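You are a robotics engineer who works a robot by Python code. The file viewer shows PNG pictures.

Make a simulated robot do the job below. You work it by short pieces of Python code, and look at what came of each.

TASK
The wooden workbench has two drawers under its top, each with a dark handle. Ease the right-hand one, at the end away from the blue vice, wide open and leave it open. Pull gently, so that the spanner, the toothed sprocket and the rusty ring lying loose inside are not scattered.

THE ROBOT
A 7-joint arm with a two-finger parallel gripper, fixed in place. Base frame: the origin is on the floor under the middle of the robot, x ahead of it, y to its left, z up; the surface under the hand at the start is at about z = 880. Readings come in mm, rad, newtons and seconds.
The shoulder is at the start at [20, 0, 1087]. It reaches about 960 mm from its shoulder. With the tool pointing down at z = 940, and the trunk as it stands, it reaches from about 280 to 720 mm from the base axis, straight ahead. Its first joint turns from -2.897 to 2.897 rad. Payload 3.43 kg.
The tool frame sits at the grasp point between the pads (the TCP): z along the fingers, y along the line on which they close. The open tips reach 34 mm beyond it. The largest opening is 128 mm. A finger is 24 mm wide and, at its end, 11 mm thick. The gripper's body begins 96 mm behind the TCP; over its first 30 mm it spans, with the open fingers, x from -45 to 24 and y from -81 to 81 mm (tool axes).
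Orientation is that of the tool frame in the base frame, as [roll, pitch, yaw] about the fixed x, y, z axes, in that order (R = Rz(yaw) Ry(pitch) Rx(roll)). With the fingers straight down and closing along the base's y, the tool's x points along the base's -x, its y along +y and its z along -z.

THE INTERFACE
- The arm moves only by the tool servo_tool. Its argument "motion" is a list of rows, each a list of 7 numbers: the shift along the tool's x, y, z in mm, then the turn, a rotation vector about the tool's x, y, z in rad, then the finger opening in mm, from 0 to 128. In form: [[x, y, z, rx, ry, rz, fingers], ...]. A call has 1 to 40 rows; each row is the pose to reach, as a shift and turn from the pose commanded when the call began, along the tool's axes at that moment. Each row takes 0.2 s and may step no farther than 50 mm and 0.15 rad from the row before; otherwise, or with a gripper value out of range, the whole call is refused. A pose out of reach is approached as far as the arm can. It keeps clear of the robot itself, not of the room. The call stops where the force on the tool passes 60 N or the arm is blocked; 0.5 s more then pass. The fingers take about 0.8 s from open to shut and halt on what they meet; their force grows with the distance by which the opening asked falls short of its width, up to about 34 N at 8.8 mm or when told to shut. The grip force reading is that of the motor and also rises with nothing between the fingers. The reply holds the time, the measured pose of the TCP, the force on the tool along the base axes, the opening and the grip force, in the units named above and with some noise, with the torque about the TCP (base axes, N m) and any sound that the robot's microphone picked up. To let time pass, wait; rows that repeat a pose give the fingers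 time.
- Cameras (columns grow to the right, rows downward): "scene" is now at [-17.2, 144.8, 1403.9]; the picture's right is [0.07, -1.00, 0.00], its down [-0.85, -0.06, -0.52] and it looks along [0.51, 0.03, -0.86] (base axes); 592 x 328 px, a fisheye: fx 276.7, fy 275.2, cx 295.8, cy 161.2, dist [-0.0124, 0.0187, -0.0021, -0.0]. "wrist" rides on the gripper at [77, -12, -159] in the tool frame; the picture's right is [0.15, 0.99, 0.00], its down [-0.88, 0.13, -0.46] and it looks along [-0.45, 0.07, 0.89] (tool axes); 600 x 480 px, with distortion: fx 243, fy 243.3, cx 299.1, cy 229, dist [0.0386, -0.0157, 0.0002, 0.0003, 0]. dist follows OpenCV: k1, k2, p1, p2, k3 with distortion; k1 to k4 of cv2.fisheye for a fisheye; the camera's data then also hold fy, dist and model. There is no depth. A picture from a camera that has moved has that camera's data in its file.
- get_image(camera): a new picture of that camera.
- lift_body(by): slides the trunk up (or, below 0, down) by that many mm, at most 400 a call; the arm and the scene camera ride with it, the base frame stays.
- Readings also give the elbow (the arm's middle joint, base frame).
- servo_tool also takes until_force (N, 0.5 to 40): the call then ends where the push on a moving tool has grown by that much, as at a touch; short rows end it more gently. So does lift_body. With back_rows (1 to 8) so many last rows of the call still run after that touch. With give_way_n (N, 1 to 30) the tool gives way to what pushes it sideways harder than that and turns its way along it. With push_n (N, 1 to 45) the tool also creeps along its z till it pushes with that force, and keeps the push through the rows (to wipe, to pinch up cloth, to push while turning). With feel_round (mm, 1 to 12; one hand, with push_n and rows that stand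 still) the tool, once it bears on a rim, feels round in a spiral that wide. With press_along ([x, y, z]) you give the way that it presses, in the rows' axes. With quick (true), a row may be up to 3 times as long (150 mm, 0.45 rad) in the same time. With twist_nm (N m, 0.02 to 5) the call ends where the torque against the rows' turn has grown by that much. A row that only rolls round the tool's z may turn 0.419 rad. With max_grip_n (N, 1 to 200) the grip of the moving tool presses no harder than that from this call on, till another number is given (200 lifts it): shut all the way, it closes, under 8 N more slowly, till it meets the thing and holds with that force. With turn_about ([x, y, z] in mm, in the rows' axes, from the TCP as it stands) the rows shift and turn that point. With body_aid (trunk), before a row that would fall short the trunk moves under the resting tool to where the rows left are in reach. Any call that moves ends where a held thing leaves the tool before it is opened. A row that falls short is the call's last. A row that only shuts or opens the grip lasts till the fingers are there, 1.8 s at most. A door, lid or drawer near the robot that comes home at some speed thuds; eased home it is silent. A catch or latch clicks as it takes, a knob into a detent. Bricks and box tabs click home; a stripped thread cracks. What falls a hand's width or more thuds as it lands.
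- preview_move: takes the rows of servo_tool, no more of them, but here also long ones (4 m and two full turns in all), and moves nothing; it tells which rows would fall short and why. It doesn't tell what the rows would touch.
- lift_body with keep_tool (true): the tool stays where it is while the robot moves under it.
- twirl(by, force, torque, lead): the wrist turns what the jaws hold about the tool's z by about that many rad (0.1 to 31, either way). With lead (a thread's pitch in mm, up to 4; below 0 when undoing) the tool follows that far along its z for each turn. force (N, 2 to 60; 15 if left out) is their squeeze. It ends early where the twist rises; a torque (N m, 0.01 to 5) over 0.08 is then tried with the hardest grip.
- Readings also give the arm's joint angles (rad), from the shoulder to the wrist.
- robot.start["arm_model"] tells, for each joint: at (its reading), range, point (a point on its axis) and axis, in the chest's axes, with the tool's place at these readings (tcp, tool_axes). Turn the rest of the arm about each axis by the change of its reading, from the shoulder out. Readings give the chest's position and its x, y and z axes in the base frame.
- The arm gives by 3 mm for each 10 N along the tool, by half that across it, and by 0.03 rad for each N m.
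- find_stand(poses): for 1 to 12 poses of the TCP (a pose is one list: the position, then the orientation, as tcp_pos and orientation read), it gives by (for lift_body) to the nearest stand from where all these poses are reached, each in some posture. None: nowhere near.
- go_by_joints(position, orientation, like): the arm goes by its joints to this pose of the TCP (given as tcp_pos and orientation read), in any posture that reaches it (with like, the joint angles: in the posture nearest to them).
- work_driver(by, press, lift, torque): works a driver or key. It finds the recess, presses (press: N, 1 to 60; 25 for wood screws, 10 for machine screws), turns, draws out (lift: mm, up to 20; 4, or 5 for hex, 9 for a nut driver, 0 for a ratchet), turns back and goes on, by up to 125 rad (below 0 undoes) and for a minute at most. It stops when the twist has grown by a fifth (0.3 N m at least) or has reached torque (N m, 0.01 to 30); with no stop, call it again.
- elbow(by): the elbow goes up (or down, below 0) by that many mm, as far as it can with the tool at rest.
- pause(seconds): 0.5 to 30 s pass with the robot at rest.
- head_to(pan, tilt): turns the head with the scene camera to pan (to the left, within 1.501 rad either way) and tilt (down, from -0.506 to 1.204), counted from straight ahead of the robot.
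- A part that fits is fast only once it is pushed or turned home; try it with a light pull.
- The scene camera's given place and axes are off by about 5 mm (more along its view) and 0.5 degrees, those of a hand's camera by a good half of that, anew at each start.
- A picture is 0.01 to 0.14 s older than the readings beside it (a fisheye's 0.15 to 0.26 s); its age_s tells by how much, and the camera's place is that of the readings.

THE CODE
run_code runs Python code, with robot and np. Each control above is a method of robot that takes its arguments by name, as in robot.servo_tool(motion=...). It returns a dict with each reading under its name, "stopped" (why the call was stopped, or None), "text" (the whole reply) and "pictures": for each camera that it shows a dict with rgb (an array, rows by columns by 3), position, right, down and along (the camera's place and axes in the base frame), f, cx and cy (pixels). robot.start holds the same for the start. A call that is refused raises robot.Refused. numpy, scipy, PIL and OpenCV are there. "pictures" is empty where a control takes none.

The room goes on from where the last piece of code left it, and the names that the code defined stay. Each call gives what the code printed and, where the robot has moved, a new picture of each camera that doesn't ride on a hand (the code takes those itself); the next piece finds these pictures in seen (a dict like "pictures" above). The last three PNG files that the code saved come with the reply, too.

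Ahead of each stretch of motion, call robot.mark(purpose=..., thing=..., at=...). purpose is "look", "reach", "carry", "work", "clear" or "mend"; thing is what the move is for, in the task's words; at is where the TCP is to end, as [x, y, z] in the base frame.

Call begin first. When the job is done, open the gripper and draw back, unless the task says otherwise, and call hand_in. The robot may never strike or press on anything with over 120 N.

Request:
begin()

```text
The code runs in /workdir/runs/start0.
clock: 0.0
tcp_pos: [484.9, 106.6, 940.0]
orientation: [-3.141, 0.0, 3.142]
force: [0.2, -0.2, -0.1]
torque: [0.04, 0.02, 0.0]
finger_gap: 128.2
gripper_force: 0.1
joint angles: [-0.284, 0.452, -0.07, 1.84, 0.04, 0.852, 0.194]
elbow: [205.7, 52.9, 1395.7]
trunk travel left (down, up): [-150.0, 174.0]
chest position: [0.1, -0.2, 1086.1]
chest axes: [[1.0, 0.0, 0.0], [0.0, 1.0, 0.0], [0.0, 0.0, 1.0]]
head pan, tilt: [0.066, 1.028]
at 0 s; pictures: scene
```

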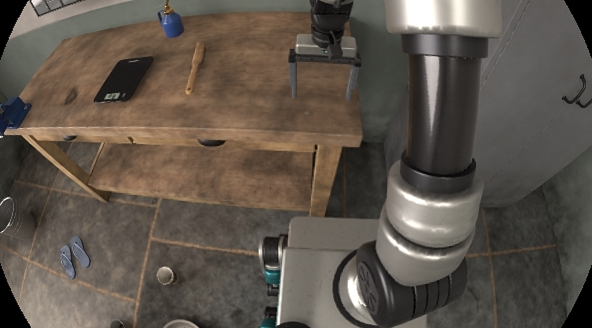

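```python
import cv2, json
from PIL import Image
print({k:v for k,v in robot.start.items() if k not in('pictures',)})
s=robot.get_image(camera='scene'); w=robot.get_image(camera='wrist')
print(s.keys()); print(s['text'])
S0=s['pictures']['scene']; W0=w['pictures']['wrist']
for P in (S0,W0): print({k:v for k,v in P.items() if k!='rgb'})
def save(P,name,sc=2,box=None):
    im=Image.fromarray(P['rgb'])
    if box: im=im.crop(box)
    im.resize((int(im.width*sc),int(im.height*sc)),Image.BICUBIC).save(name)
save(S0,'s.png',3); save(W0,'w.png',2); save(S0,'sc.png',8,(150,110,290,180))
```

```text
{'stopped': None, 'text': 'clock: 0.0\ntcp_pos: [484.9, 106.6, 940.0]\norientation: [-3.141, 0.0, 3.142]\nforce: [0.2, -0.2, -0.1]\ntorque: [0.04, 0.02, 0.0]\nfinger_gap: 128.2\ngripper_force: 0.1\njoint angles: [-0.284, 0.452, -0.07, 1.84, 0.04, 0.852, 0.194]\nelbow: [205.7, 52.9, 1395.7]\ntrunk travel left (down, up): [-150.0, 174.0]\nchest position: [0.1, -0.2, 1086.1]\nchest axes: [[1.0, 0.0, 0.0], [0.0, 1.0, 0.0], [0.0, 0.0, 1.0]]\nhead pan, tilt: [0.066, 1.028]', 'clock': 0.0, 'tcp_pos': [484.9, 106.6, 940.0], 'orientation': [-3.141, 0.0, 3.142], 'force': [0.2, -0.2, -0.1], 'torque': [0.04, 0.02, 0.0], 'finger_gap': 128.2, 'gripper_force': 0.1, 'joint angles': [-0.284, 0.452, -0.07, 1.84, 0.04, 0.852, 0.194], 'elbow': [205.7, 52.9, 1395.7], 'trunk travel left (down, up)': [-150.0, 174.0], 'chest position': [0.1, -0.2, 1086.1], 'chest axes': [[1.0, 0.0, 0.0], [0.0, 1.0, 0.0], [0.0, 0.0, 1.0]], 'head pan, tilt': [0.066, 1.028], 'arm_model': {'at': [-0.28379, 0.45187, -0.06981, 1.83993, 0.04067, 0.85102, 0.19426], 'range': [[-2.86234, 2.86234], [-1.46608, 2.05949], [-2.56563, 2.56563], [0.03491, 2.56563], [-2.86234, 2.86234], [-2.00713, 2.00713], [-3.00197, 3.00197]], 'point': [[20.0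, 0.0, -150.0], [20.0, 0.0, 0.0], [65.3, 13.2, 97.2], [202.6, 50.7, 308.2], [308.3, 72.9, 261.4], [483.9, 107.4, 104.5], [483.9, 107.4, 34.5]], 'axis': [[0.0, 0.0, -1.0], [-0.28, 0.96, 0.0], [0.4192, 0.1223, 0.8996], [-0.219, 0.9752, -0.0305], [0.7378, 0.1451, -0.6592], [-0.1929, 0.9812, 0.0001], [0.0, 0.0001, -1.0]], 'slides': [False, False, False, False, False, False, False], 'tcp': [483.9, 107.5, -146.5], 'tool_axes': [[-1.0, 0.0001, 0.0], [0.0001, 1.0, 0.0001], [0.0, 0.0001, -1.0]]}}
dict_keys(['stopped', 'text', 'taken', 'pictures'])
taken
{'position': array([ -17.2,  144.8, 1403.9]), 'right': array([ 0.066 , -0.9978,  0.    ]), 'down': array([-0.8547, -0.0566, -0.5161]), 'along': array([ 0.5149,  0.0341, -0.8565]), 'f': 276.7, 'cx': 295.8, 'cy': 161.2, 'fy': 275.2, 'dist': array([-0.0124,  0.0187, -0.0021, -0.    ]), 'model': 'fisheye', 'age_s': 0.17}
{'position': array([ 408. ,   98.3, 1098.6]), 'right': array([-1.458e-01,  9.893e-01, -4.000e-04]), 'down': array([0.8803, 0.1299, 0.4563]), 'along': array([ 0.4515,  0.0661, -0.8898]), 'f': 243.0, 'cx': 299.1, 'cy': 229.0, 'fy': 243.3, 'dist': array([ 0.0386, -0.0157,  0.0002,  0.0003,  0.    ]), 'model': 'radial', 'age_s': 0.036}
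at 0 s; pictures: s.png, w.png, sc.png
```

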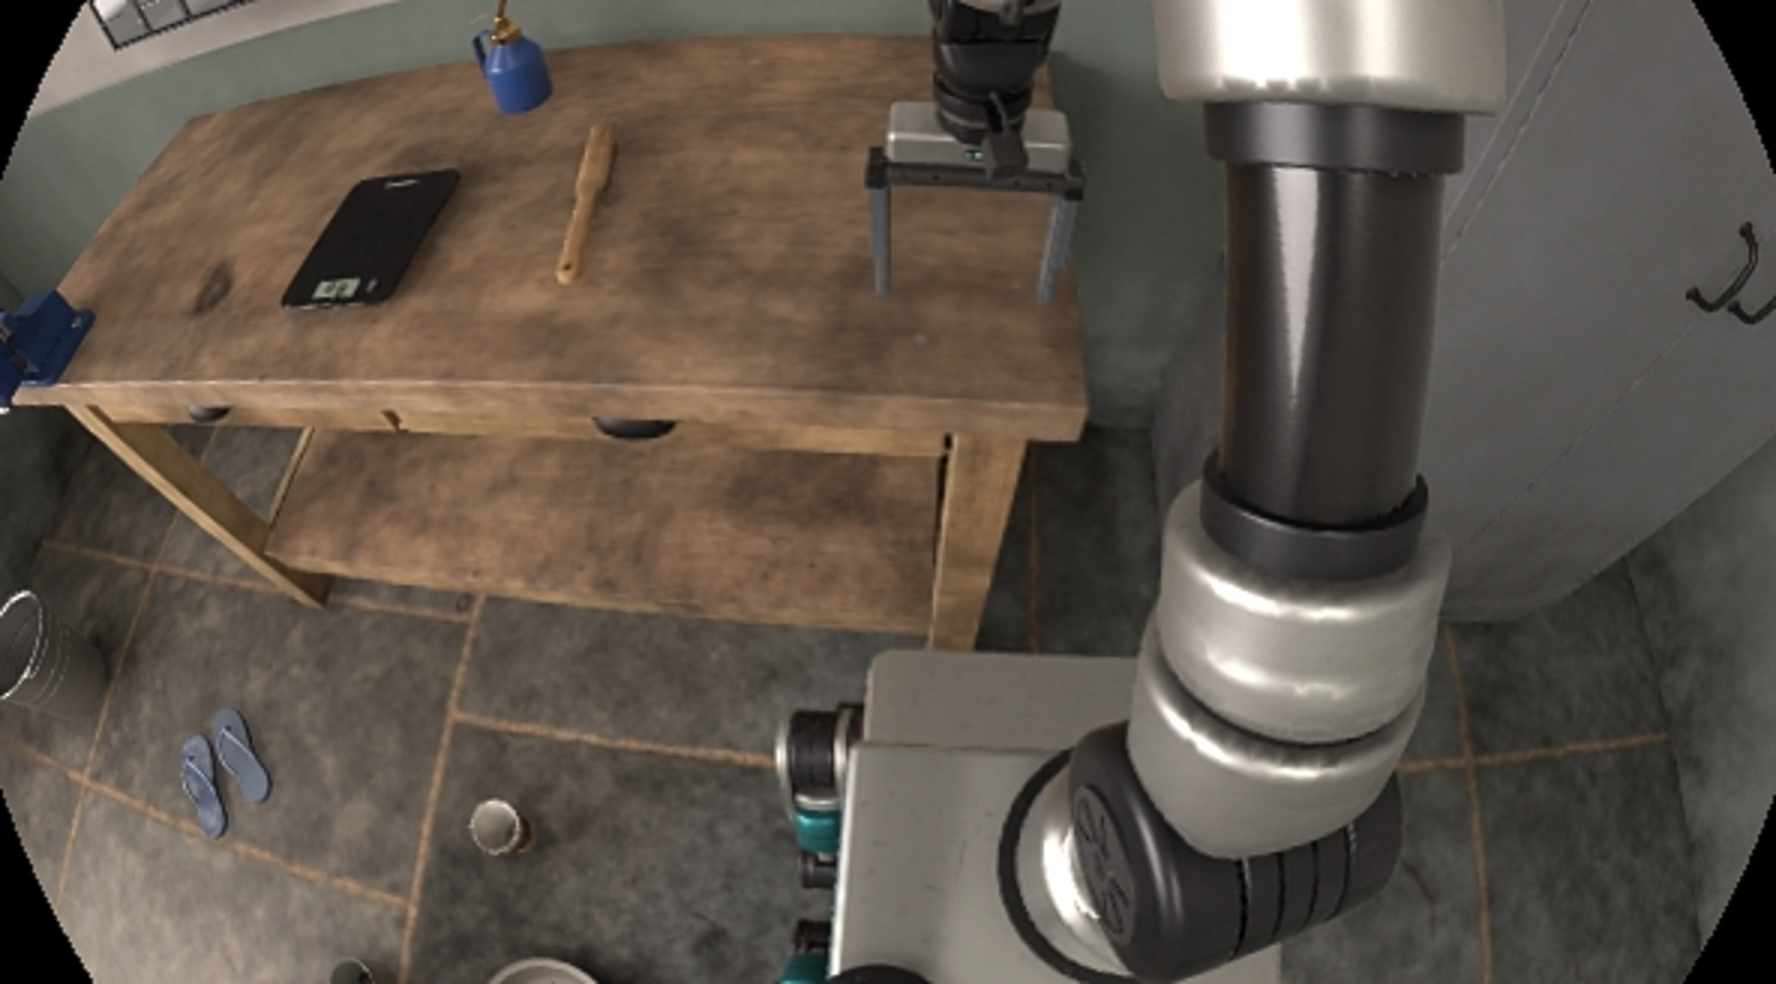

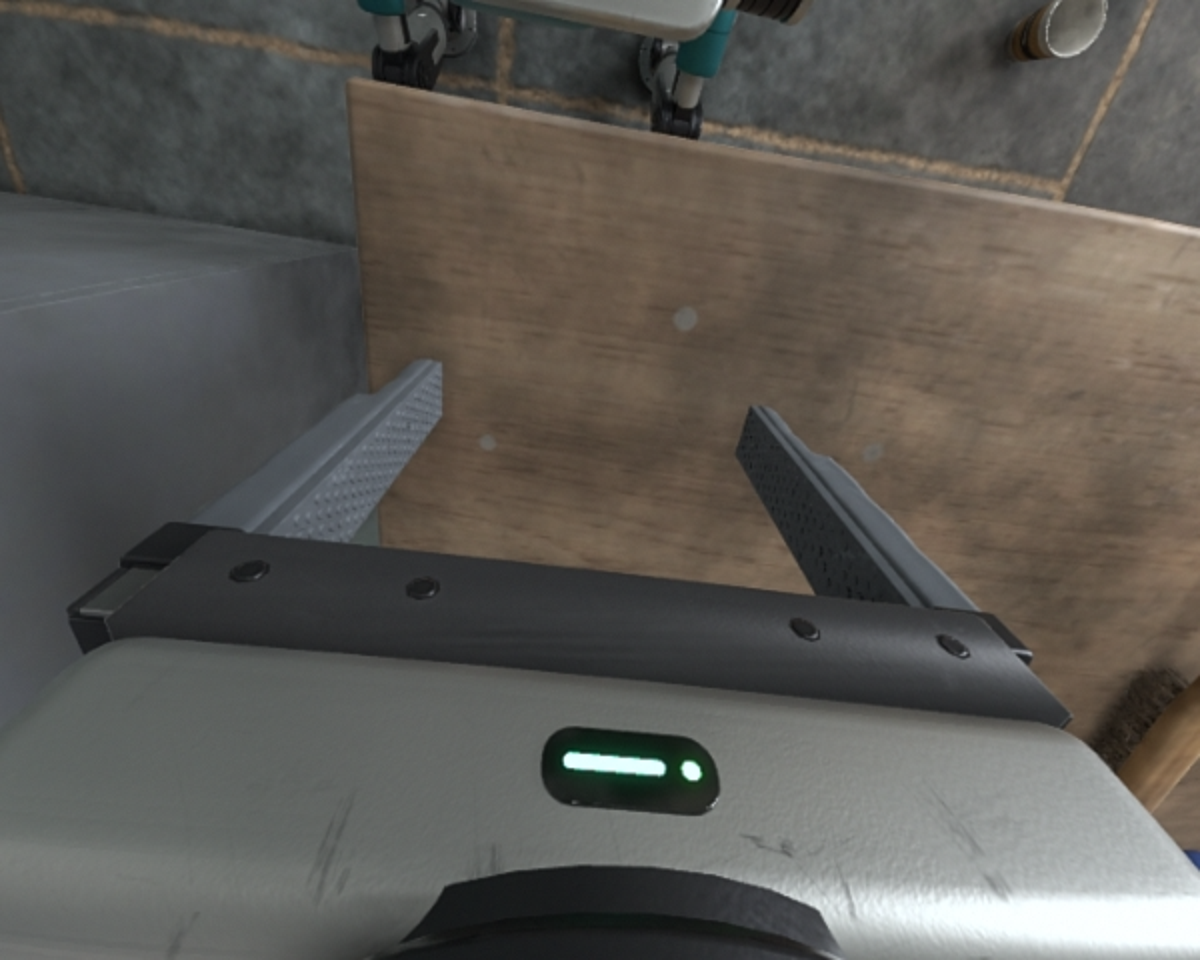

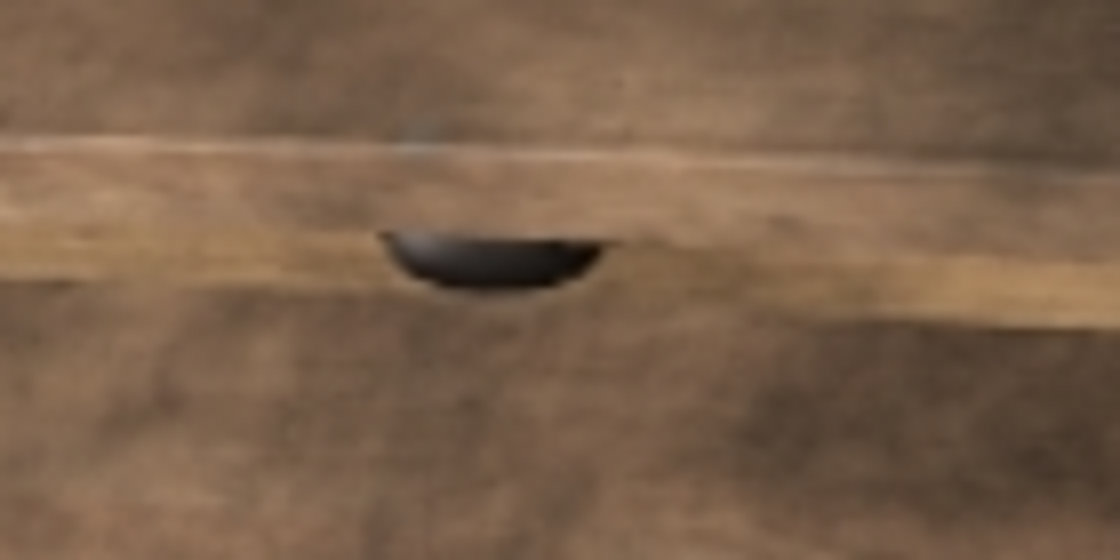

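```python
from scipy.spatial.transform import Rotation as Rot
np.set_printoptions(precision=3,suppress=True,linewidth=150)
def K(P): return np.array([[P['f'],0,P['cx']],[0,P['fy'],P['cy']],[0,0,1.]])
def ray(P,u,v):
    p=np.array([[[u,v]]],float)
    if P['model']=='fisheye': n=cv2.fisheye.undistortPoints(p,K(P),np.array(P['dist'],float))[0,0]
    else: n=cv2.undistortPoints(p,K(P),np.array(P['dist'],float))[0,0]
    d=n[0]*P['right']+n[1]*P['down']+P['along']
    return np.array(P['position'],float), d/np.linalg.norm(d)
def hit(P,u,v,ax,val):
    o,d=ray(P,u,v); return o+d*(val-o[ax])/d[ax]
def proj(P,X):
    X=np.atleast_2d(np.array(X,float))-P['position']
    C=np.stack([X@P['right'],X@P['down'],X@P['along']],1)
    if P['model']=='fisheye': return cv2.fisheye.projectPoints(C[None],np.zeros(3),np.zeros(3),K(P),np.array(P['dist'],float))[0].reshape(-1,2)
    return cv2.projectPoints(C,np.zeros(3),np.zeros(3),K(P),np.array(P['dist'],float))[0].reshape(-1,2)
def tri(*obs):
    A=np.zeros((3,3));b=np.zeros(3);rs=[]
    for P,u,v in obs:
        o,d=ray(P,u,v);M=np.eye(3)-np.outer(d,d);A+=M;b+=M@o;rs.append((o,M))
    X=np.linalg.solve(A,b); return X,[np.linalg.norm(M@(X-o)) for o,M in rs]
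print('corner',tri((S0,1087/3-.33,406/3-.33),(W0,349/2,79/2)))
print('spot',tri((S0,920/3-.33,339/3-.33),(W0,685/2,319/2)))
for u,v in [(1087,406),(850,396),(636,387),(400,381),(200,383),(20,391)]:
    print('S top edge',hit(S0,u/3-.33,v/3-.33,2,880))
for u,v in [(349,79),(700,141),(1000,195),(1199,230),(357,250),(380,530)]:
    print('W edge',hit(W0,u/2,v/2,2,880))
for n,u,v in [('top bottom corner',1080,440),('legR top',1026,441),('leg top l',955,433),('drawer bot r',945,457),('handle L',594,417),('handle R',678,421),('handle front',636,439),('left handle',208,421),('drawer l',400,431)]:
    print(n,[hit(S0,u/3-.33,v/3-.33,0,x) for x in (350,375,400,425)])
print('leg foot',hit(S0,322/3,608/3,2,0))
print('base top corner',[hit(S0,870/3,652/3,2,z) for z in (300,500,700,850,900)])
print('base top 2',[hit(S0,855/3,742/3,2,z) for z in (300,500,700,850,900)])
```

```text
corner (array([381.838,   9.06 , 882.189]), [np.float64(3.2402873257442106), np.float64(3.2402873257442892)])
spot (array([447.676, 146.396, 872.039]), [np.float64(2.5713693127778643), np.float64(2.571369312777878)])
S top edge [382.01   11.762 880.   ]
S top edge [377.908 201.43  880.   ]
S top edge [378.429 379.974 880.   ]
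S top edge [379.994 622.873 880.   ]
S top edge [377.517 919.025 880.   ]
S top edge [ 368.997 1355.691  880.   ]
W edge [382.021   4.656 880.   ]
W edge [381.368 132.824 880.   ]
W edge [382.542 252.286 880.   ]
W edge [382.329 337.535 880.   ]
W edge [438.582   2.642 880.   ]
W edge [579.59    3.768 880.   ]
top bottom corner [array([350.   ,  19.115, 877.388]), array([375.   ,  10.558, 841.541]), array([400.   ,   2.001, 805.695]), array([425.   ,  -6.556, 769.849])]
legR top [array([350.   ,  61.255, 871.332]), array([375.   ,  55.567, 835.073]), array([400.   ,  49.879, 798.815]), array([425.   ,  44.191, 762.556])]
leg top l [array([350.   , 117.472, 876.514]), array([375.   , 115.612, 840.608]), array([400.   , 113.751, 804.702]), array([425.   , 111.89 , 768.796])]
drawer bot r [array([350.   , 123.233, 841.593]), array([375.   , 121.765, 803.309]), array([400.   , 120.297, 765.026]), array([425.   , 118.828, 726.742])]
handle L [array([350.   , 411.782, 874.823]), array([375.   , 429.959, 838.802]), array([400.   , 448.136, 802.781]), array([425.   , 466.313, 766.76 ])]
handle R [array([350.   , 338.24 , 873.941]), array([375.  , 351.41, 837.86]), array([400.   , 364.58 , 801.779]), array([425.   , 377.75 , 765.698])]
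handle front [array([350.   , 382.242, 844.587]), array([375.   , 398.408, 806.507]), array([400.   , 414.574, 768.427]), array([425.   , 430.739, 730.348])]
left handle [array([350.   , 915.004, 846.909]), array([375.   , 967.441, 808.987]), array([ 400.   , 1019.879,  771.066]), array([ 425.   , 1072.316,  733.144])]
drawer l [array([350.   , 631.039, 841.028]), array([375.   , 664.144, 802.706]), array([400.   , 697.249, 764.384]), array([425.   , 730.353, 726.062])]
leg foot [ 434.328 1389.677    0.   ]
base top corner [array([368.504, 194.772, 300.   ]), array([298.623, 185.719, 500.   ]), array([228.743, 176.665, 700.   ]), array([176.333, 169.874, 850.   ]), array([158.863, 167.611, 900.   ])]
base top 2 [array([236.374, 205.277, 300.   ]), array([190.432, 194.32 , 500.   ]), array([144.491, 183.363, 700.   ]), array([110.035, 175.145, 850.   ]), array([ 98.549, 172.406, 900.   ])]
at 0 s; pictures: none, as the robot has not moved
```

```python
save(S0,'a.png',6,(240,190,440,328)); save(W0,'b.png',5,(160,0,430,100))
print(tri((S0,875/3,657/3),(W0,705/2,35/2)))
for z in (300,400,500,600,700,800,900): print(z,hit(W0,690/2,41/2,2,z),hit(W0,500/2,5/2,2,z),hit(W0,722/2,5/2,2,z))
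print('feet',hit(W0,655/2,65/2,2,0),hit(W0,465/2,35/2,2,0))
print('cup',tri((S0,496/3,826/3),(W0,1078/2,25/2)))
print(proj(S0,[[20,0,937],[20,0,900],[20,0,1087],[20,0,800]])*3)
```

```text
(array([270.384, 172.944, 563.331]), [np.float64(4.227575994289168), np.float64(4.2275759942891336)])
300 [210.214 186.068 300.   ] [210.913 -53.58  300.   ] [171.276 217.017 300.   ]
400 [234.98  175.078 400.   ] [235.592 -34.562 400.   ] [200.919 202.152 400.   ]
500 [259.747 164.088 500.   ] [260.271 -15.544 500.   ] [230.561 187.286 500.   ]
600 [284.514 153.097 600.   ] [284.95    3.475 600.   ] [260.203 172.42  600.   ]
700 [309.28  142.107 700.   ] [309.629  22.493 700.   ] [289.846 157.555 700.   ]
800 [334.047 131.117 800.   ] [334.308  41.511 800.   ] [319.488 142.689 800.   ]
900 [358.813 120.127 900.   ] [358.987  60.53  900.   ] [349.13  127.823 900.   ]
feet [176.616 165.358   0.   ] [ 185.063 -168.564    0.   ]
cup (array([ 61.759, 785.582, 123.813]), [np.float64(0.7213372533472735), np.float64(0.7213372533471876)])
[[1149.38   869.055]
 [1131.454  874.225]
 [1257.884  834.562]
 [1093.146  884.784]]
at 0 s; pictures: a.png, b.png
```

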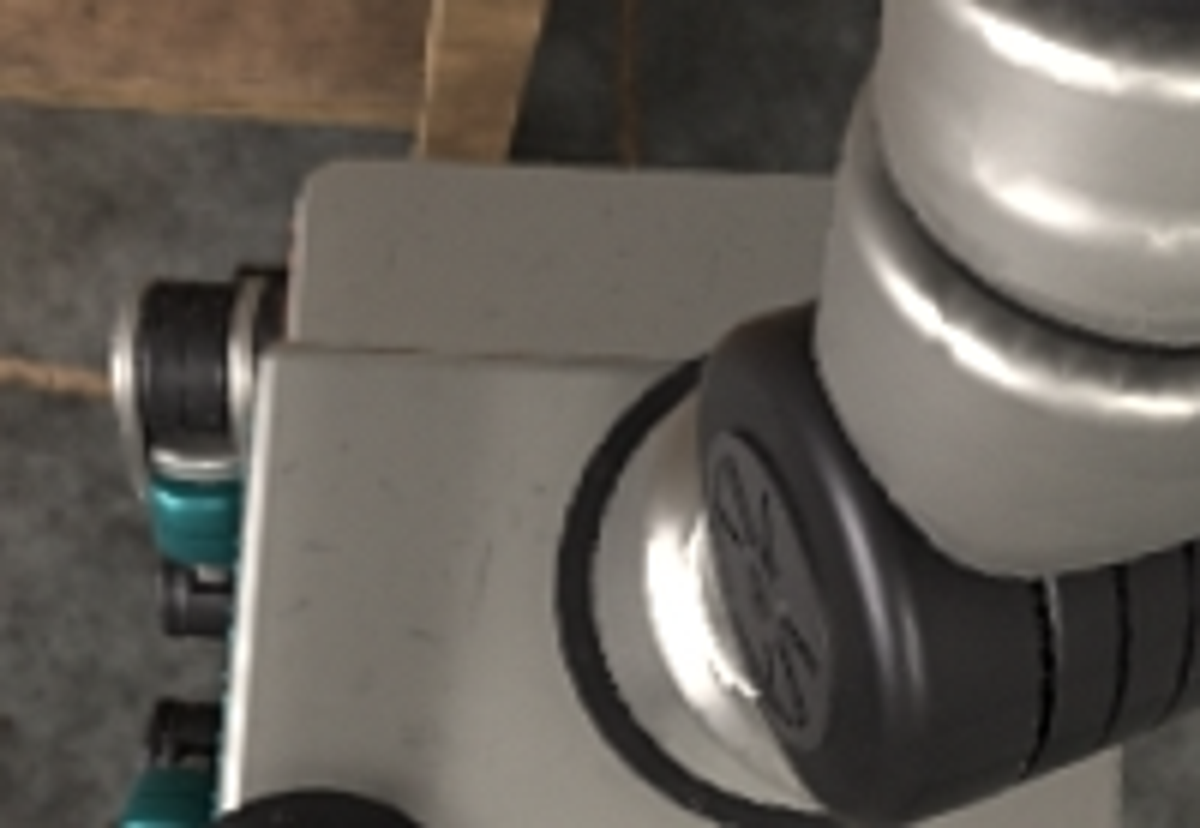

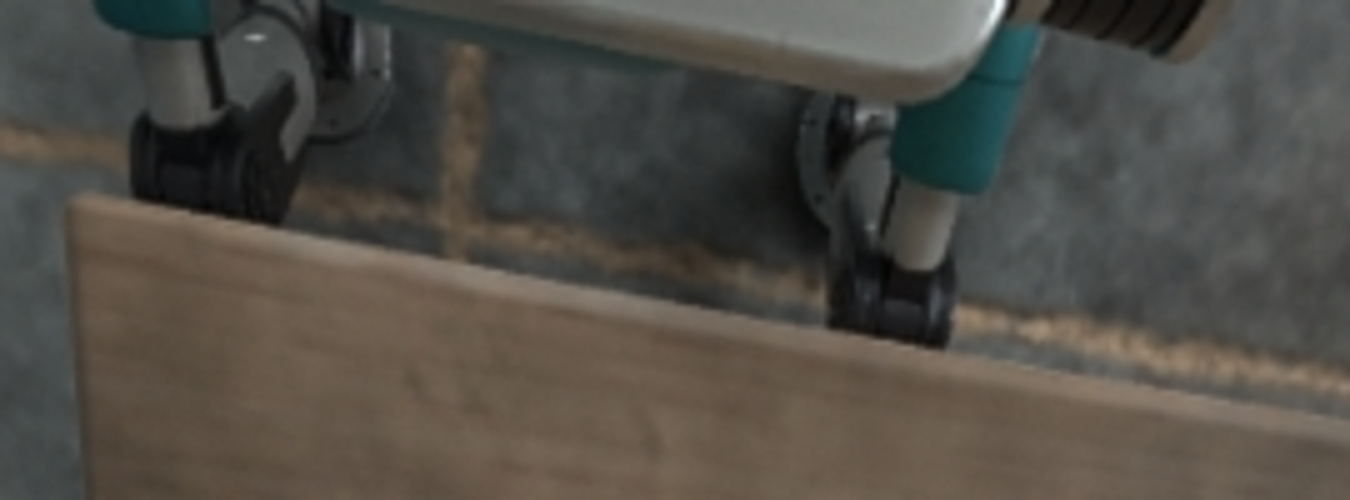

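```python
for z in (600,650,700,750,800,850,900):
    print(z,'L',hit(S0,(240+230/6),(190+790/6),2,z),'R',hit(S0,(240+1121/6),(190+790/6),2,z),'front',hit(S0,(240+450/6),(190+352/6),2,z),'ring',hit(S0,(240+557/6),(190+590/6),2,z),hit(S0,(240+690/6),(190+360/6),2,z),hit(S0,(240+700/6),(190+815/6),2,z))
print('tier1',[hit(S0,(240+500/6),(190+163/6),2,z) for z in (500,550,600,650)])
print('tier1 W',[hit(W0,(160+700/5),(45/5),2,z) for z in (500,550,600,650)])
print('far edge',hit(S0,900/3,36/3,2,880),hit(S0,1047/3,60/3,2,880),hit(S0,190/3,119/3,2,880))
save(S0,'a.png',7,(0,105,200,175)); save(S0,'b.png',7,(180,110,380,180))
```

```text
600 L [-54.779 190.525 600.   ] R [ -60.944 -244.064  600.   ] front [168.875 100.606 600.   ] ring [ 51.357  44.255 600.   ] [168.851 -19.033 600.   ] [-59.414 -27.756 600.   ]
650 L [-52.442 187.681 650.   ] R [ -58.223 -219.878  650.   ] front [157.302 103.355 650.   ] ring [ 47.093  50.509 650.   ] [157.279  -8.843 650.   ] [-56.788 -17.023 650.   ]
700 L [-50.104 184.837 700.   ] R [ -55.503 -195.692  700.   ] front [145.728 106.103 700.   ] ring [ 42.829  56.762 700.   ] [145.707   1.347 700.   ] [-54.163  -6.291 700.   ]
750 L [-47.767 181.993 750.   ] R [ -52.782 -171.506  750.   ] front [134.155 108.852 750.   ] ring [ 38.565  63.016 750.   ] [134.135  11.537 750.   ] [-51.537   4.441 750.   ]
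800 L [-45.43  179.149 800.   ] R [ -50.061 -147.32   800.   ] front [122.582 111.601 800.   ] ring [ 34.301  69.269 800.   ] [122.564  21.727 800.   ] [-48.912  15.174 800.   ]
850 L [-43.092 176.305 850.   ] R [ -47.34  -123.134  850.   ] front [111.009 114.35  850.   ] ring [ 30.037  75.523 850.   ] [110.992  31.916 850.   ] [-46.286  25.906 850.   ]
900 L [-40.755 173.461 900.   ] R [-44.62  -98.948 900.   ] front [ 99.435 117.098 900.   ] ring [ 25.773  81.777 900.   ] [ 99.42   42.106 900.   ] [-43.661  36.639 900.   ]
tier1 [array([306.159,  70.958, 500.   ]), array([288.273,  75.042, 550.   ]), array([270.386,  79.127, 600.   ]), array([252.499,  83.212, 650.   ])]
tier1 W [array([255.697,  77.172, 500.   ]), array([268.419,  78.937, 550.   ]), array([281.141,  80.702, 600.   ]), array([293.862,  82.466, 650.   ])]
far edge [975.422 194.24  880.   ] [934.495   6.83  880.   ] [ 970.833 1444.842  880.   ]
at 0 s; pictures: a.png, b.png
```

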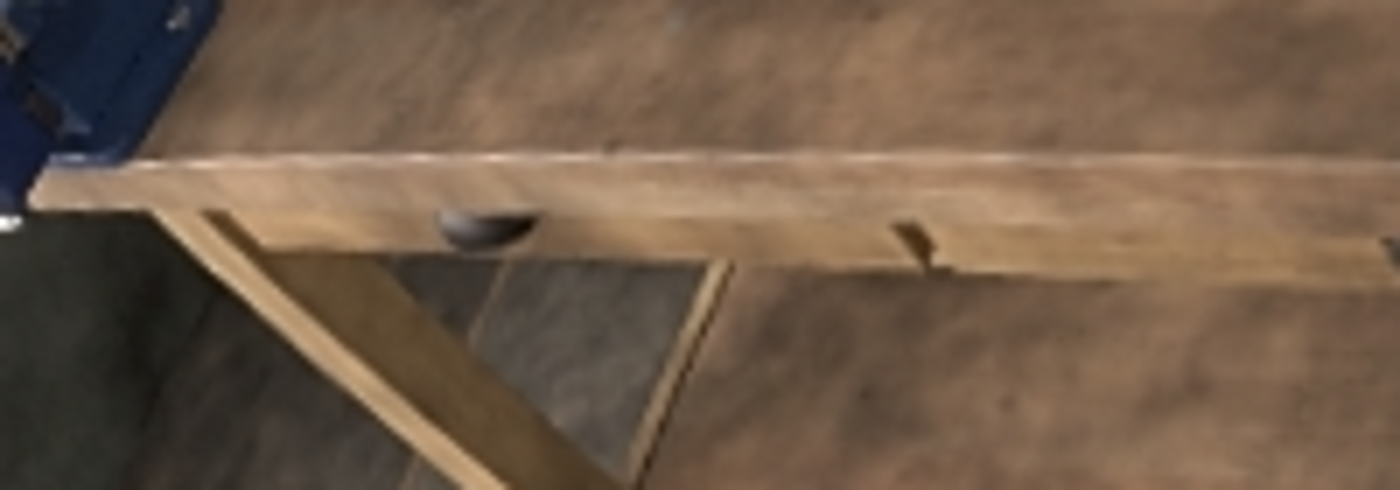

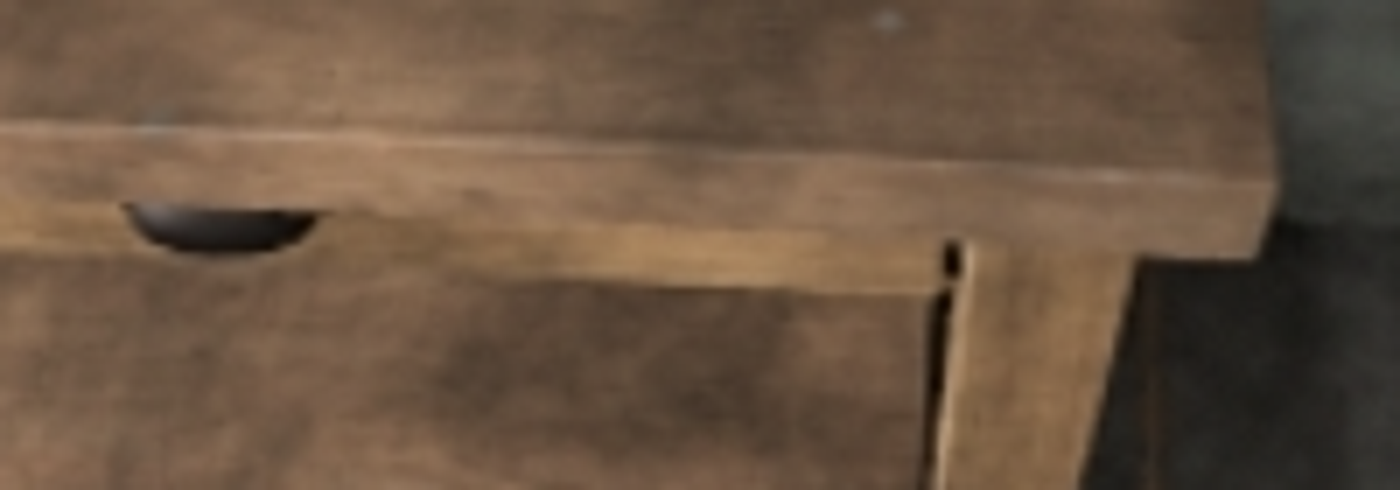

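```python
for z in (150,200,250,300,350): print('knee',z,hit(W0,678/2,122/2,2,z),hit(W0,403/2,70/2,2,z))
def Rof(o): return Rot.from_euler('xyz',o).as_matrix()
cmd_p=np.array(robot.start['tcp_pos']); cmd_R=Rof(robot.start['orientation'])
def rows_for(poses,p0=None,R0=None):
    p0=cmd_p if p0 is None else p0; R0=cmd_R if R0 is None else R0
    return [[*map(float,R0.T@(np.array(p)-p0)),*map(float,Rot.from_matrix(R0.T@R).as_rotvec()),float(g)] for p,R,g in poses]
def frame(z,x):
    z=np.array(z,float);z/=np.linalg.norm(z);x=np.array(x,float);x-=z*(x@z);x/=np.linalg.norm(x);return np.stack([x,np.cross(z,x),z],1)
opts={'camleft':frame([1,0,0],[0,1,0]),'camright':frame([1,0,0],[0,-1,0]),'camdown':frame([1,0,0],[0,0,-1]),'camup':frame([1,0,0],[0,0,1])}
for n,R in opts.items():
    poses=[([300,415,960],R,70),([300,415,775],R,70),([390,415,775],R,70)]+[([x,415,775],R,70) for x in (300,200,150,100,50,0)]
    try:
        r=robot.preview_move(motion=rows_for(poses)); print(n,r['text'])
    except Exception as e: print(n,e)
```

```text
knee 150 [272.824 207.055 150.   ] [ 271.426 -225.39   150.   ]
knee 200 [279.949 201.323 200.   ] [ 278.625 -208.328  200.   ]
knee 250 [287.074 195.59  250.   ] [ 285.823 -191.267  250.   ]
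knee 300 [294.199 189.858 300.   ] [ 293.022 -174.205  300.   ]
knee 350 [301.324 184.125 350.   ] [ 300.221 -157.144  350.   ]
camleft would fall short: row 1, 9 (row 1: joint 4 at its end (1 is at the shoulder); short by 176.0 mm and 1.03 rad; the last pose is in reach with the trunk moved by -100.0 mm; with body_aid the robot looks for a place from which the rows are in reach)
camright would fall short: row 9 (row 9: the arm would meet the robot's body; short by 28.0 mm and 0.0 rad; the last pose is in reach with the trunk moved by -150.0 mm; with body_aid the robot looks for a place from which the rows are in reach)
camdown would fall short: row 5, 6, 7, 8, 9 (row 5: joint 6, 7 at its end (1 is at the shoulder); short by 49.0 mm and 0.0 rad; the last pose is in reach with the trunk moved by -50.0 mm; with body_aid the robot looks for a place from which the rows are in reach)
camup would fall short: row 9 (row 9: the arm would meet the robot's body; short by 29.0 mm and 0.0 rad; the last pose is in reach with the trunk moved by -100.0 mm; with body_aid the robot looks for a place from which the rows are in reach)
at 0 s; pictures: scene
```

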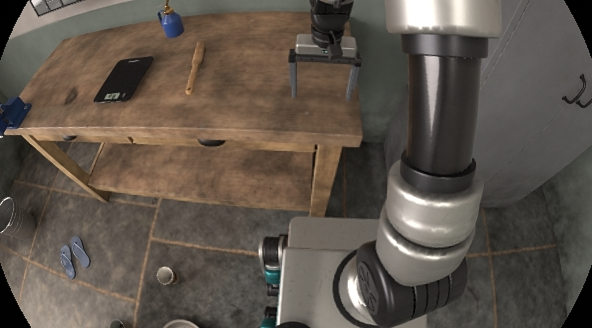

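```python
def grab(cam,n=4):
    Ps=[robot.get_image(camera=cam)['pictures'][cam] for i in range(n)]
    P=dict(Ps[-1]);P['rgb']=np.mean([p['rgb'].astype(float) for p in Ps],0).round().astype(np.uint8);return P
S0=grab('scene')
robot.mark(purpose='look',thing='right-hand drawer',at=[484.9,106.6,940.0])
r=robot.head_to(pan=0.65,tilt=1.03);print(r['text'])
import time; time.sleep(0.5)
S1=grab('scene');print({k:v for k,v in S1.items() if k!='rgb'})
save(S1,'s.png',3)
```

```text
clock: 1.4
tcp_pos: [484.9, 106.5, 940.0]
orientation: [-3.141, 0.0, 3.142]
force: [0.4, -1.4, -0.2]
torque: [-0.02, -0.01, 0.01]
finger_gap: 128.2
gripper_force: 0.0
joint angles: [-0.284, 0.452, -0.07, 1.84, 0.04, 0.852, 0.194]
elbow: [205.7, 52.9, 1395.7]
trunk travel left (down, up): [-150.0, 174.0]
chest position: [0.1, -0.2, 1086.1]
chest axes: [[1.0, 0.0, 0.0], [0.0, 1.0, 0.0], [0.0, 0.0, 1.0]]
head pan, tilt: [0.648, 1.028]
{'position': array([ -31.7,  184.1, 1403.6]), 'right': array([ 0.603, -0.798,  0.   ]), 'down': array([-0.683, -0.517, -0.516]), 'along': array([ 0.412,  0.311, -0.857]), 'f': 276.7, 'cx': 295.8, 'cy': 161.2, 'fy': 275.2, 'dist': array([-0.012,  0.019, -0.002, -0.   ]), 'model': 'fisheye', 'age_s': 0.19}
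at 1 s; pictures: scene, s.png
```

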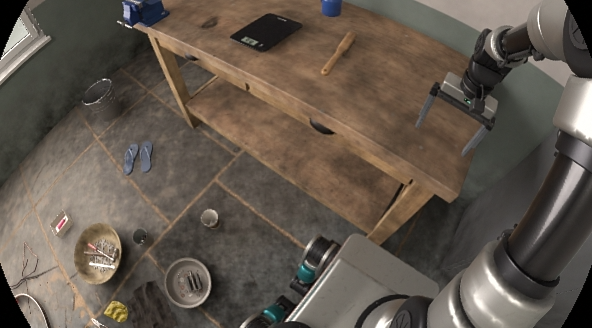

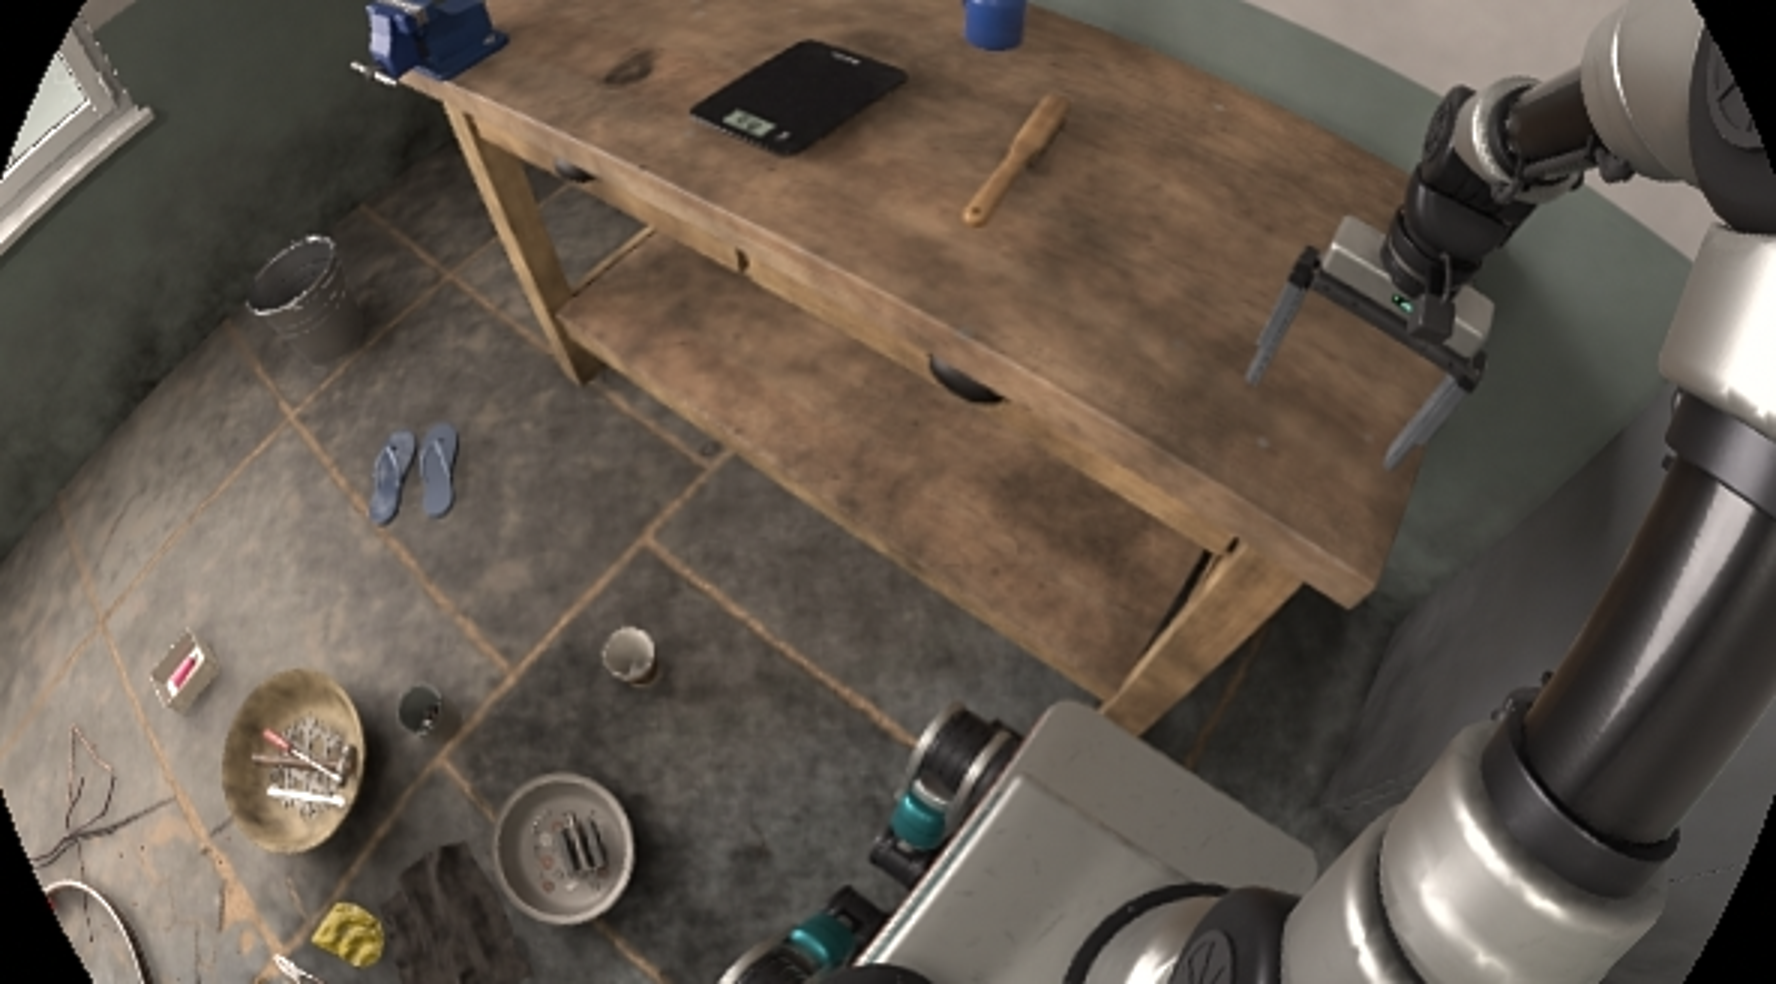

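```python
def rect(P,ax,val,ra,rb,res=1.0):
    # rows along ra=(axis,from,to), cols along rb
    A=np.arange(ra[1],ra[2],res*np.sign(ra[2]-ra[1]));B=np.arange(rb[1],rb[2],res*np.sign(rb[2]-rb[1]))
    X=np.zeros((len(A),len(B),3));X[...,ax]=val;X[...,ra[0]]=A[:,None];X[...,rb[0]]=B[None,:]
    uv=proj(P,X.reshape(-1,3)).reshape(len(A),len(B),2).astype(np.float32)
    return cv2.remap(P['rgb'],uv[...,0],uv[...,1],cv2.INTER_CUBIC)
ims=[]
for z in (725,810,890):
    ims.append(np.vstack([rect(P,2,z,(0,200,-40),(1,240,20),0.5) for P in (S0,S1)]))
Image.fromarray(np.hstack(ims)).save('a.png')
def ncc_depth(Pa,Pb,box,zs,ax=2):
    us,vs=np.meshgrid(np.arange(box[0],box[2]),np.arange(box[1],box[3]))
    D=np.array([ray(Pa,u,v)[1] for u,v in zip(us.ravel(),vs.ravel())]);o=Pa['position'];a=Pa['rgb'][box[1]:box[3],box[0]:box[2]].astype(float).mean(2).ravel();out=[]
    for z in zs:
        X=o+D*((z-o[ax])/D[:,ax])[:,None];uv=proj(Pb,X).astype(np.float32)
        b=cv2.remap(Pb['rgb'].astype(np.float32).mean(2),uv[:,0].reshape(us.shape),uv[:,1].reshape(us.shape),cv2.INTER_CUBIC).ravel()
        out.append(np.corrcoef(a,b)[0,1])
    i=int(np.argmax(out));return zs[i],out[i]
zs=np.arange(-200,1000,5.)
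for n,b in [('ring',(330,270,345,305)),('tiercorner',(285,243,296,255)),('tier scratches',(290,255,328,315)),('bench corner',(352,128,362,146)),('floor',(145,230,165,248)),('handle',(196,136,228,148)),('drawer gap',(310,143,322,152))]:
    print(n,ncc_depth(S0,S1,b,zs))
```

```text
ring (np.float64(865.0), np.float64(0.7293754466054866))
tiercorner (np.float64(825.0), np.float64(0.4935533027157781))
tier scratches (np.float64(450.0), np.float64(-0.18947285760814406))
bench corner (np.float64(795.0), np.float64(0.9609216289052404))
floor (np.float64(-200.0), np.float64(0.8888079953844832))
handle (np.float64(580.0), np.float64(0.9530243425617042))
drawer gap (np.float64(615.0), np.float64(0.914779874338523))
at 1 s; pictures: a.png
```

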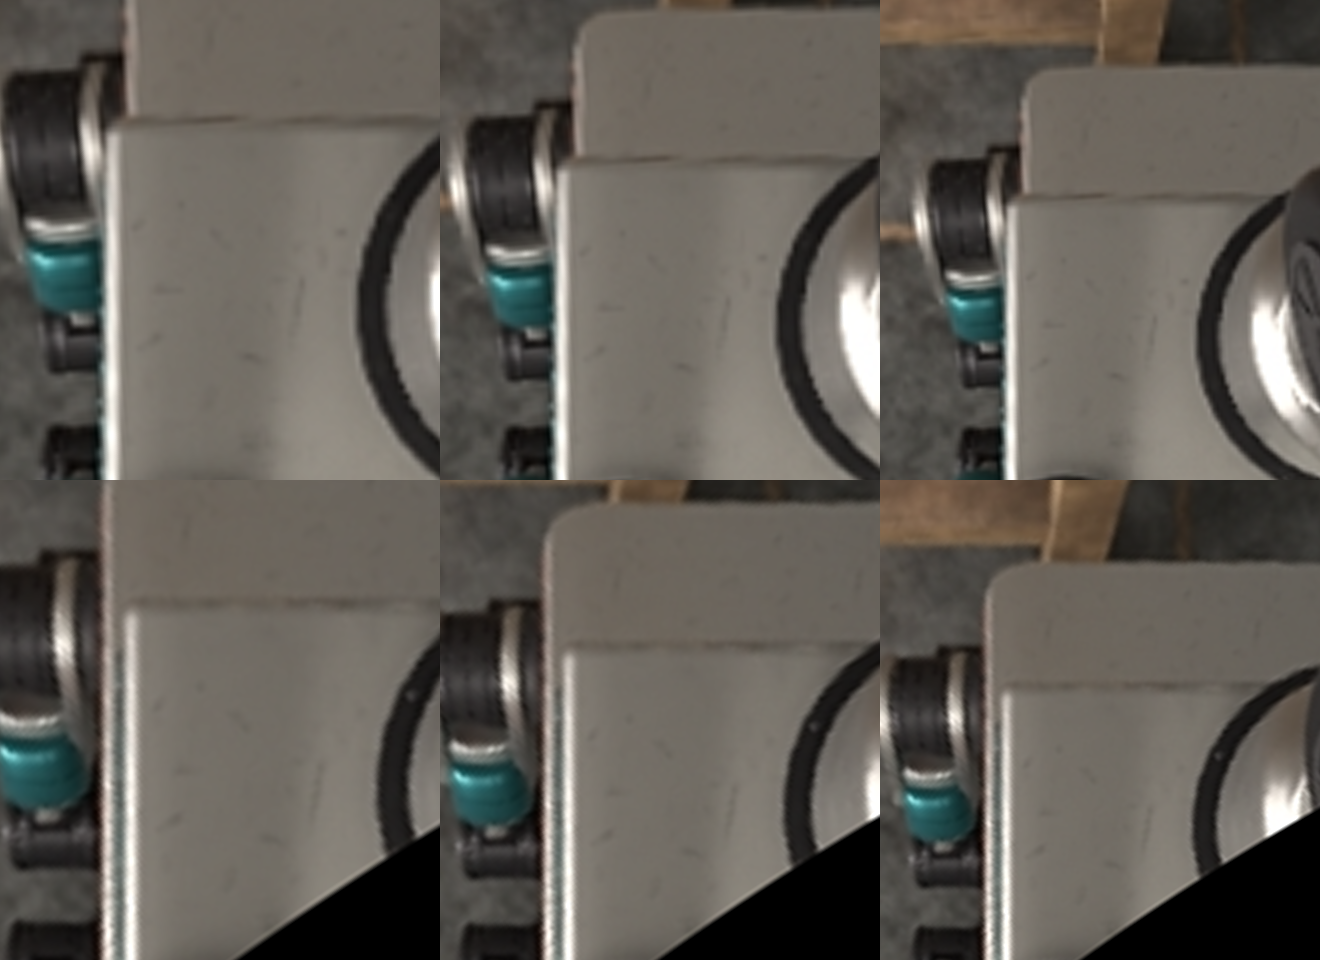

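```python
Rg=opts['camright']
def handpts(g):
    P=[]
    for s in(-1,1):
        for x in(-12,12):
            for z,t in((34,11),(0,14),(-50,18),(-96,20)): P+=[[x,s*g/2,z],[x,s*(g/2+t),z]]
        for x in(-45,24):
            for z in(-96,-126,-170):P.append([x,s*85,z])
    P+=[[100,-12,-150],[0,0,-250]]
    return np.array(P,float)
def boxdist(X,lo,hi): return np.linalg.norm(np.maximum(0,np.maximum(np.array(lo)-X,X-np.array(hi))),axis=1).min()
def clear(p,R,g):
    X=p+handpts(g)@R.T; return min(boxdist(X,[380,0,830],[980,1450,882]),boxdist(X,[395,40,715],[950,1400,830]))
def bez(C,t):
    C=[np.array(c,float) for c in C]
    while len(C)>1: C=[a*(1-t)+b*t for a,b in zip(C,C[1:])]
    return C[0]
def slerp(Ra,Rb,t): return Ra@Rot.from_rotvec(t*Rot.from_matrix(Ra.T@Rb).as_rotvec()).as_matrix()
ss=lambda t:t*t*(3-2*t)
N=26; goal=np.array([325,415,775.])
C=[cmd_p,[400,260,985],[270,415,960],[290,415,830],goal]
poses=[(bez(C,ss(i/N)),slerp(cmd_R,Rg,ss(i/N)),128+(70-128)*min(1,i/10)) for i in range(1,N+1)]
for p,R,g in poses: print(p,round(clear(p,R,g)),p-251*R[:,2])
print(robot.preview_move(motion=rows_for(poses))['text'])
print(robot.preview_move(motion=rows_for(poses+[([x,415,775],Rg,40) for x in (395,300,200,150,100,70,40,20)]))['text'])
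```

```text
[483.427 109.253 940.77 ] 24 [ 482.11   110.71  1191.763]
[479.108 116.933 942.912] 25 [ 473.943  122.137 1193.805]
[472.05  129.205 946.059] 27 [ 460.618  140.276 1196.554]
[462.357 145.583 949.732] 28 [ 442.323  164.258 1199.233]
[450.199 165.499 953.373] 29 [ 419.322  193.074 1200.936]
[435.864 188.281 956.384] 29 [ 392.037  225.555 1200.701]
[419.79  213.145 958.168] 29 [ 361.1    260.384 1197.594]
[402.561 239.219 958.178] 26 [ 327.369  296.136 1190.788]
[384.876 265.581 955.956] 23 [ 291.905  331.339 1179.638]
[367.496 291.316 951.181] 23 [ 255.907  364.565 1163.745]
[351.181 315.576 943.697] 22 [ 220.637  394.522 1143.013]
[336.621 337.642 933.54 ] 28 [ 187.313  420.148 1117.662]
[324.369 356.975 920.938] 37 [ 157.021  440.685 1088.235]
[314.793 373.247 906.301] 40 [ 130.622  455.732 1055.56 ]
[308.053 386.357 890.192] 35 [ 108.691  465.262 1020.69 ]
[304.092 396.415 873.279] 33 [ 91.484 469.604 984.824]
[302.656 403.714 856.274] 31 [ 78.936 469.394 949.206]
[303.337 408.675 839.877] 31 [ 70.693 465.499 915.036]
[305.618 411.794 824.708] 31 [ 66.164 458.926 883.37 ]
[308.943 413.572 811.257] 29 [ 64.604 450.727 855.062]
[312.761 414.466 799.856] 27 [ 65.181 441.912 830.716]
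[316.578 414.845 790.664] 25 [ 67.066 433.384 810.687]
[319.987 414.97  783.687] 24 [ 69.486 425.899 795.113]
[322.67  414.997 778.829] 23 [ 71.774 420.055 783.991]
[324.396 415.    775.96 ] 23 [ 73.403 416.309 777.275]
[325. 415. 775.] 23 [ 74. 415. 775.]
every row is in reach
would fall short: row 34 (row 34: the arm would meet the robot's body; short by 8.0 mm and 0.0 rad; the last pose is in reach with the trunk moved by -150.0 mm; with body_aid the robot looks for a place from which the rows are in reach)
at 1 s; pictures: scene
```

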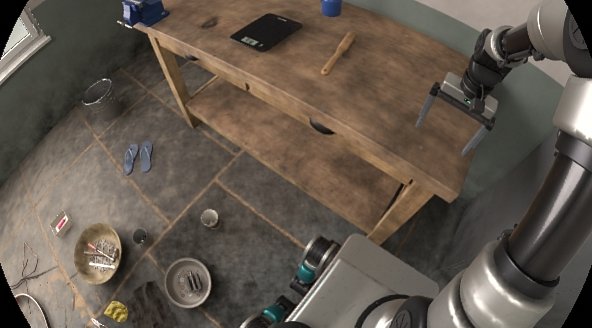

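```python
def run(poses,**kw):
    global cmd_p,cmd_R
    r=robot.servo_tool(motion=rows_for(poses),**kw)
    if r['stopped'] is None and not kw.get('give_way_n'): cmd_p=np.array(poses[-1][0],float);cmd_R=poses[-1][1]
    else: cmd_p=np.array(r['tcp_pos']);cmd_R=Rof(r['orientation'])
    print(r['stopped']);print(r['text']);return r
goal=np.array([320,415,775.])
C=[cmd_p,[392,255,1000],[260,415,965],[283,415,825],goal]
poses=[(bez(C,ss(i/N)),slerp(cmd_R,Rg,ss(i/N)),128+(70-128)*min(1,i/10)) for i in range(1,N+1)]
print([round(clear(*q)) for q in poses])
pv=robot.preview_move(motion=rows_for(poses))['text'];print(pv)
if pv.startswith('every'):
    robot.mark(purpose='reach',thing='dark handle of the right-hand drawer',at=goal.tolist())
    r=run(poses)
    W1=grab('wrist');S2=grab('scene');print({k:v for k,v in W1.items() if k!='rgb'})
    save(W1,'w.png',2);save(S2,'s.png',3)
```

```text
[25, 26, 29, 31, 34, 35, 35, 33, 32, 31, 31, 37, 44, 47, 43, 40, 38, 38, 37, 35, 33, 31, 29, 28, 28, 28]
every row is in reach
None
clock: 7.0
tcp_pos: [318.4, 416.1, 775.3]
orientation: [-1.569, 0.002, -1.572]
force: [0.2, 0.0, -0.1]
torque: [0.01, 0.01, 0.0]
finger_gap: 69.9
gripper_force: 0.1
joint angles: [-1.696, 1.403, -0.26, 1.705, -1.477, 1.318, 1.511]
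elbow: [-18.9, 360.3, 1113.6]
joints allow a turn about the tool's z of: [1.396, -4.363]
trunk travel left (down, up): [-150.0, 174.0]
chest position: [0.1, -0.2, 1086.1]
chest axes: [[1.0, 0.0, 0.0], [0.0, 1.0, 0.0], [0.0, 0.0, 1.0]]
head pan, tilt: [0.648, 1.028]
{'position': array([160.7, 341.1, 786.9]), 'right': array([ 0.   , -0.144, -0.99 ]), 'down': array([-0.456,  0.881, -0.128]), 'along': array([ 0.89 ,  0.452, -0.065]), 'f': 243.0, 'cx': 299.1, 'cy': 229.0, 'fy': 243.3, 'dist': array([ 0.039, -0.016,  0.   ,  0.   ,  0.   ]), 'model': 'radial', 'age_s': 0.047}
at 7 s; pictures: scene, w.png, s.png
```

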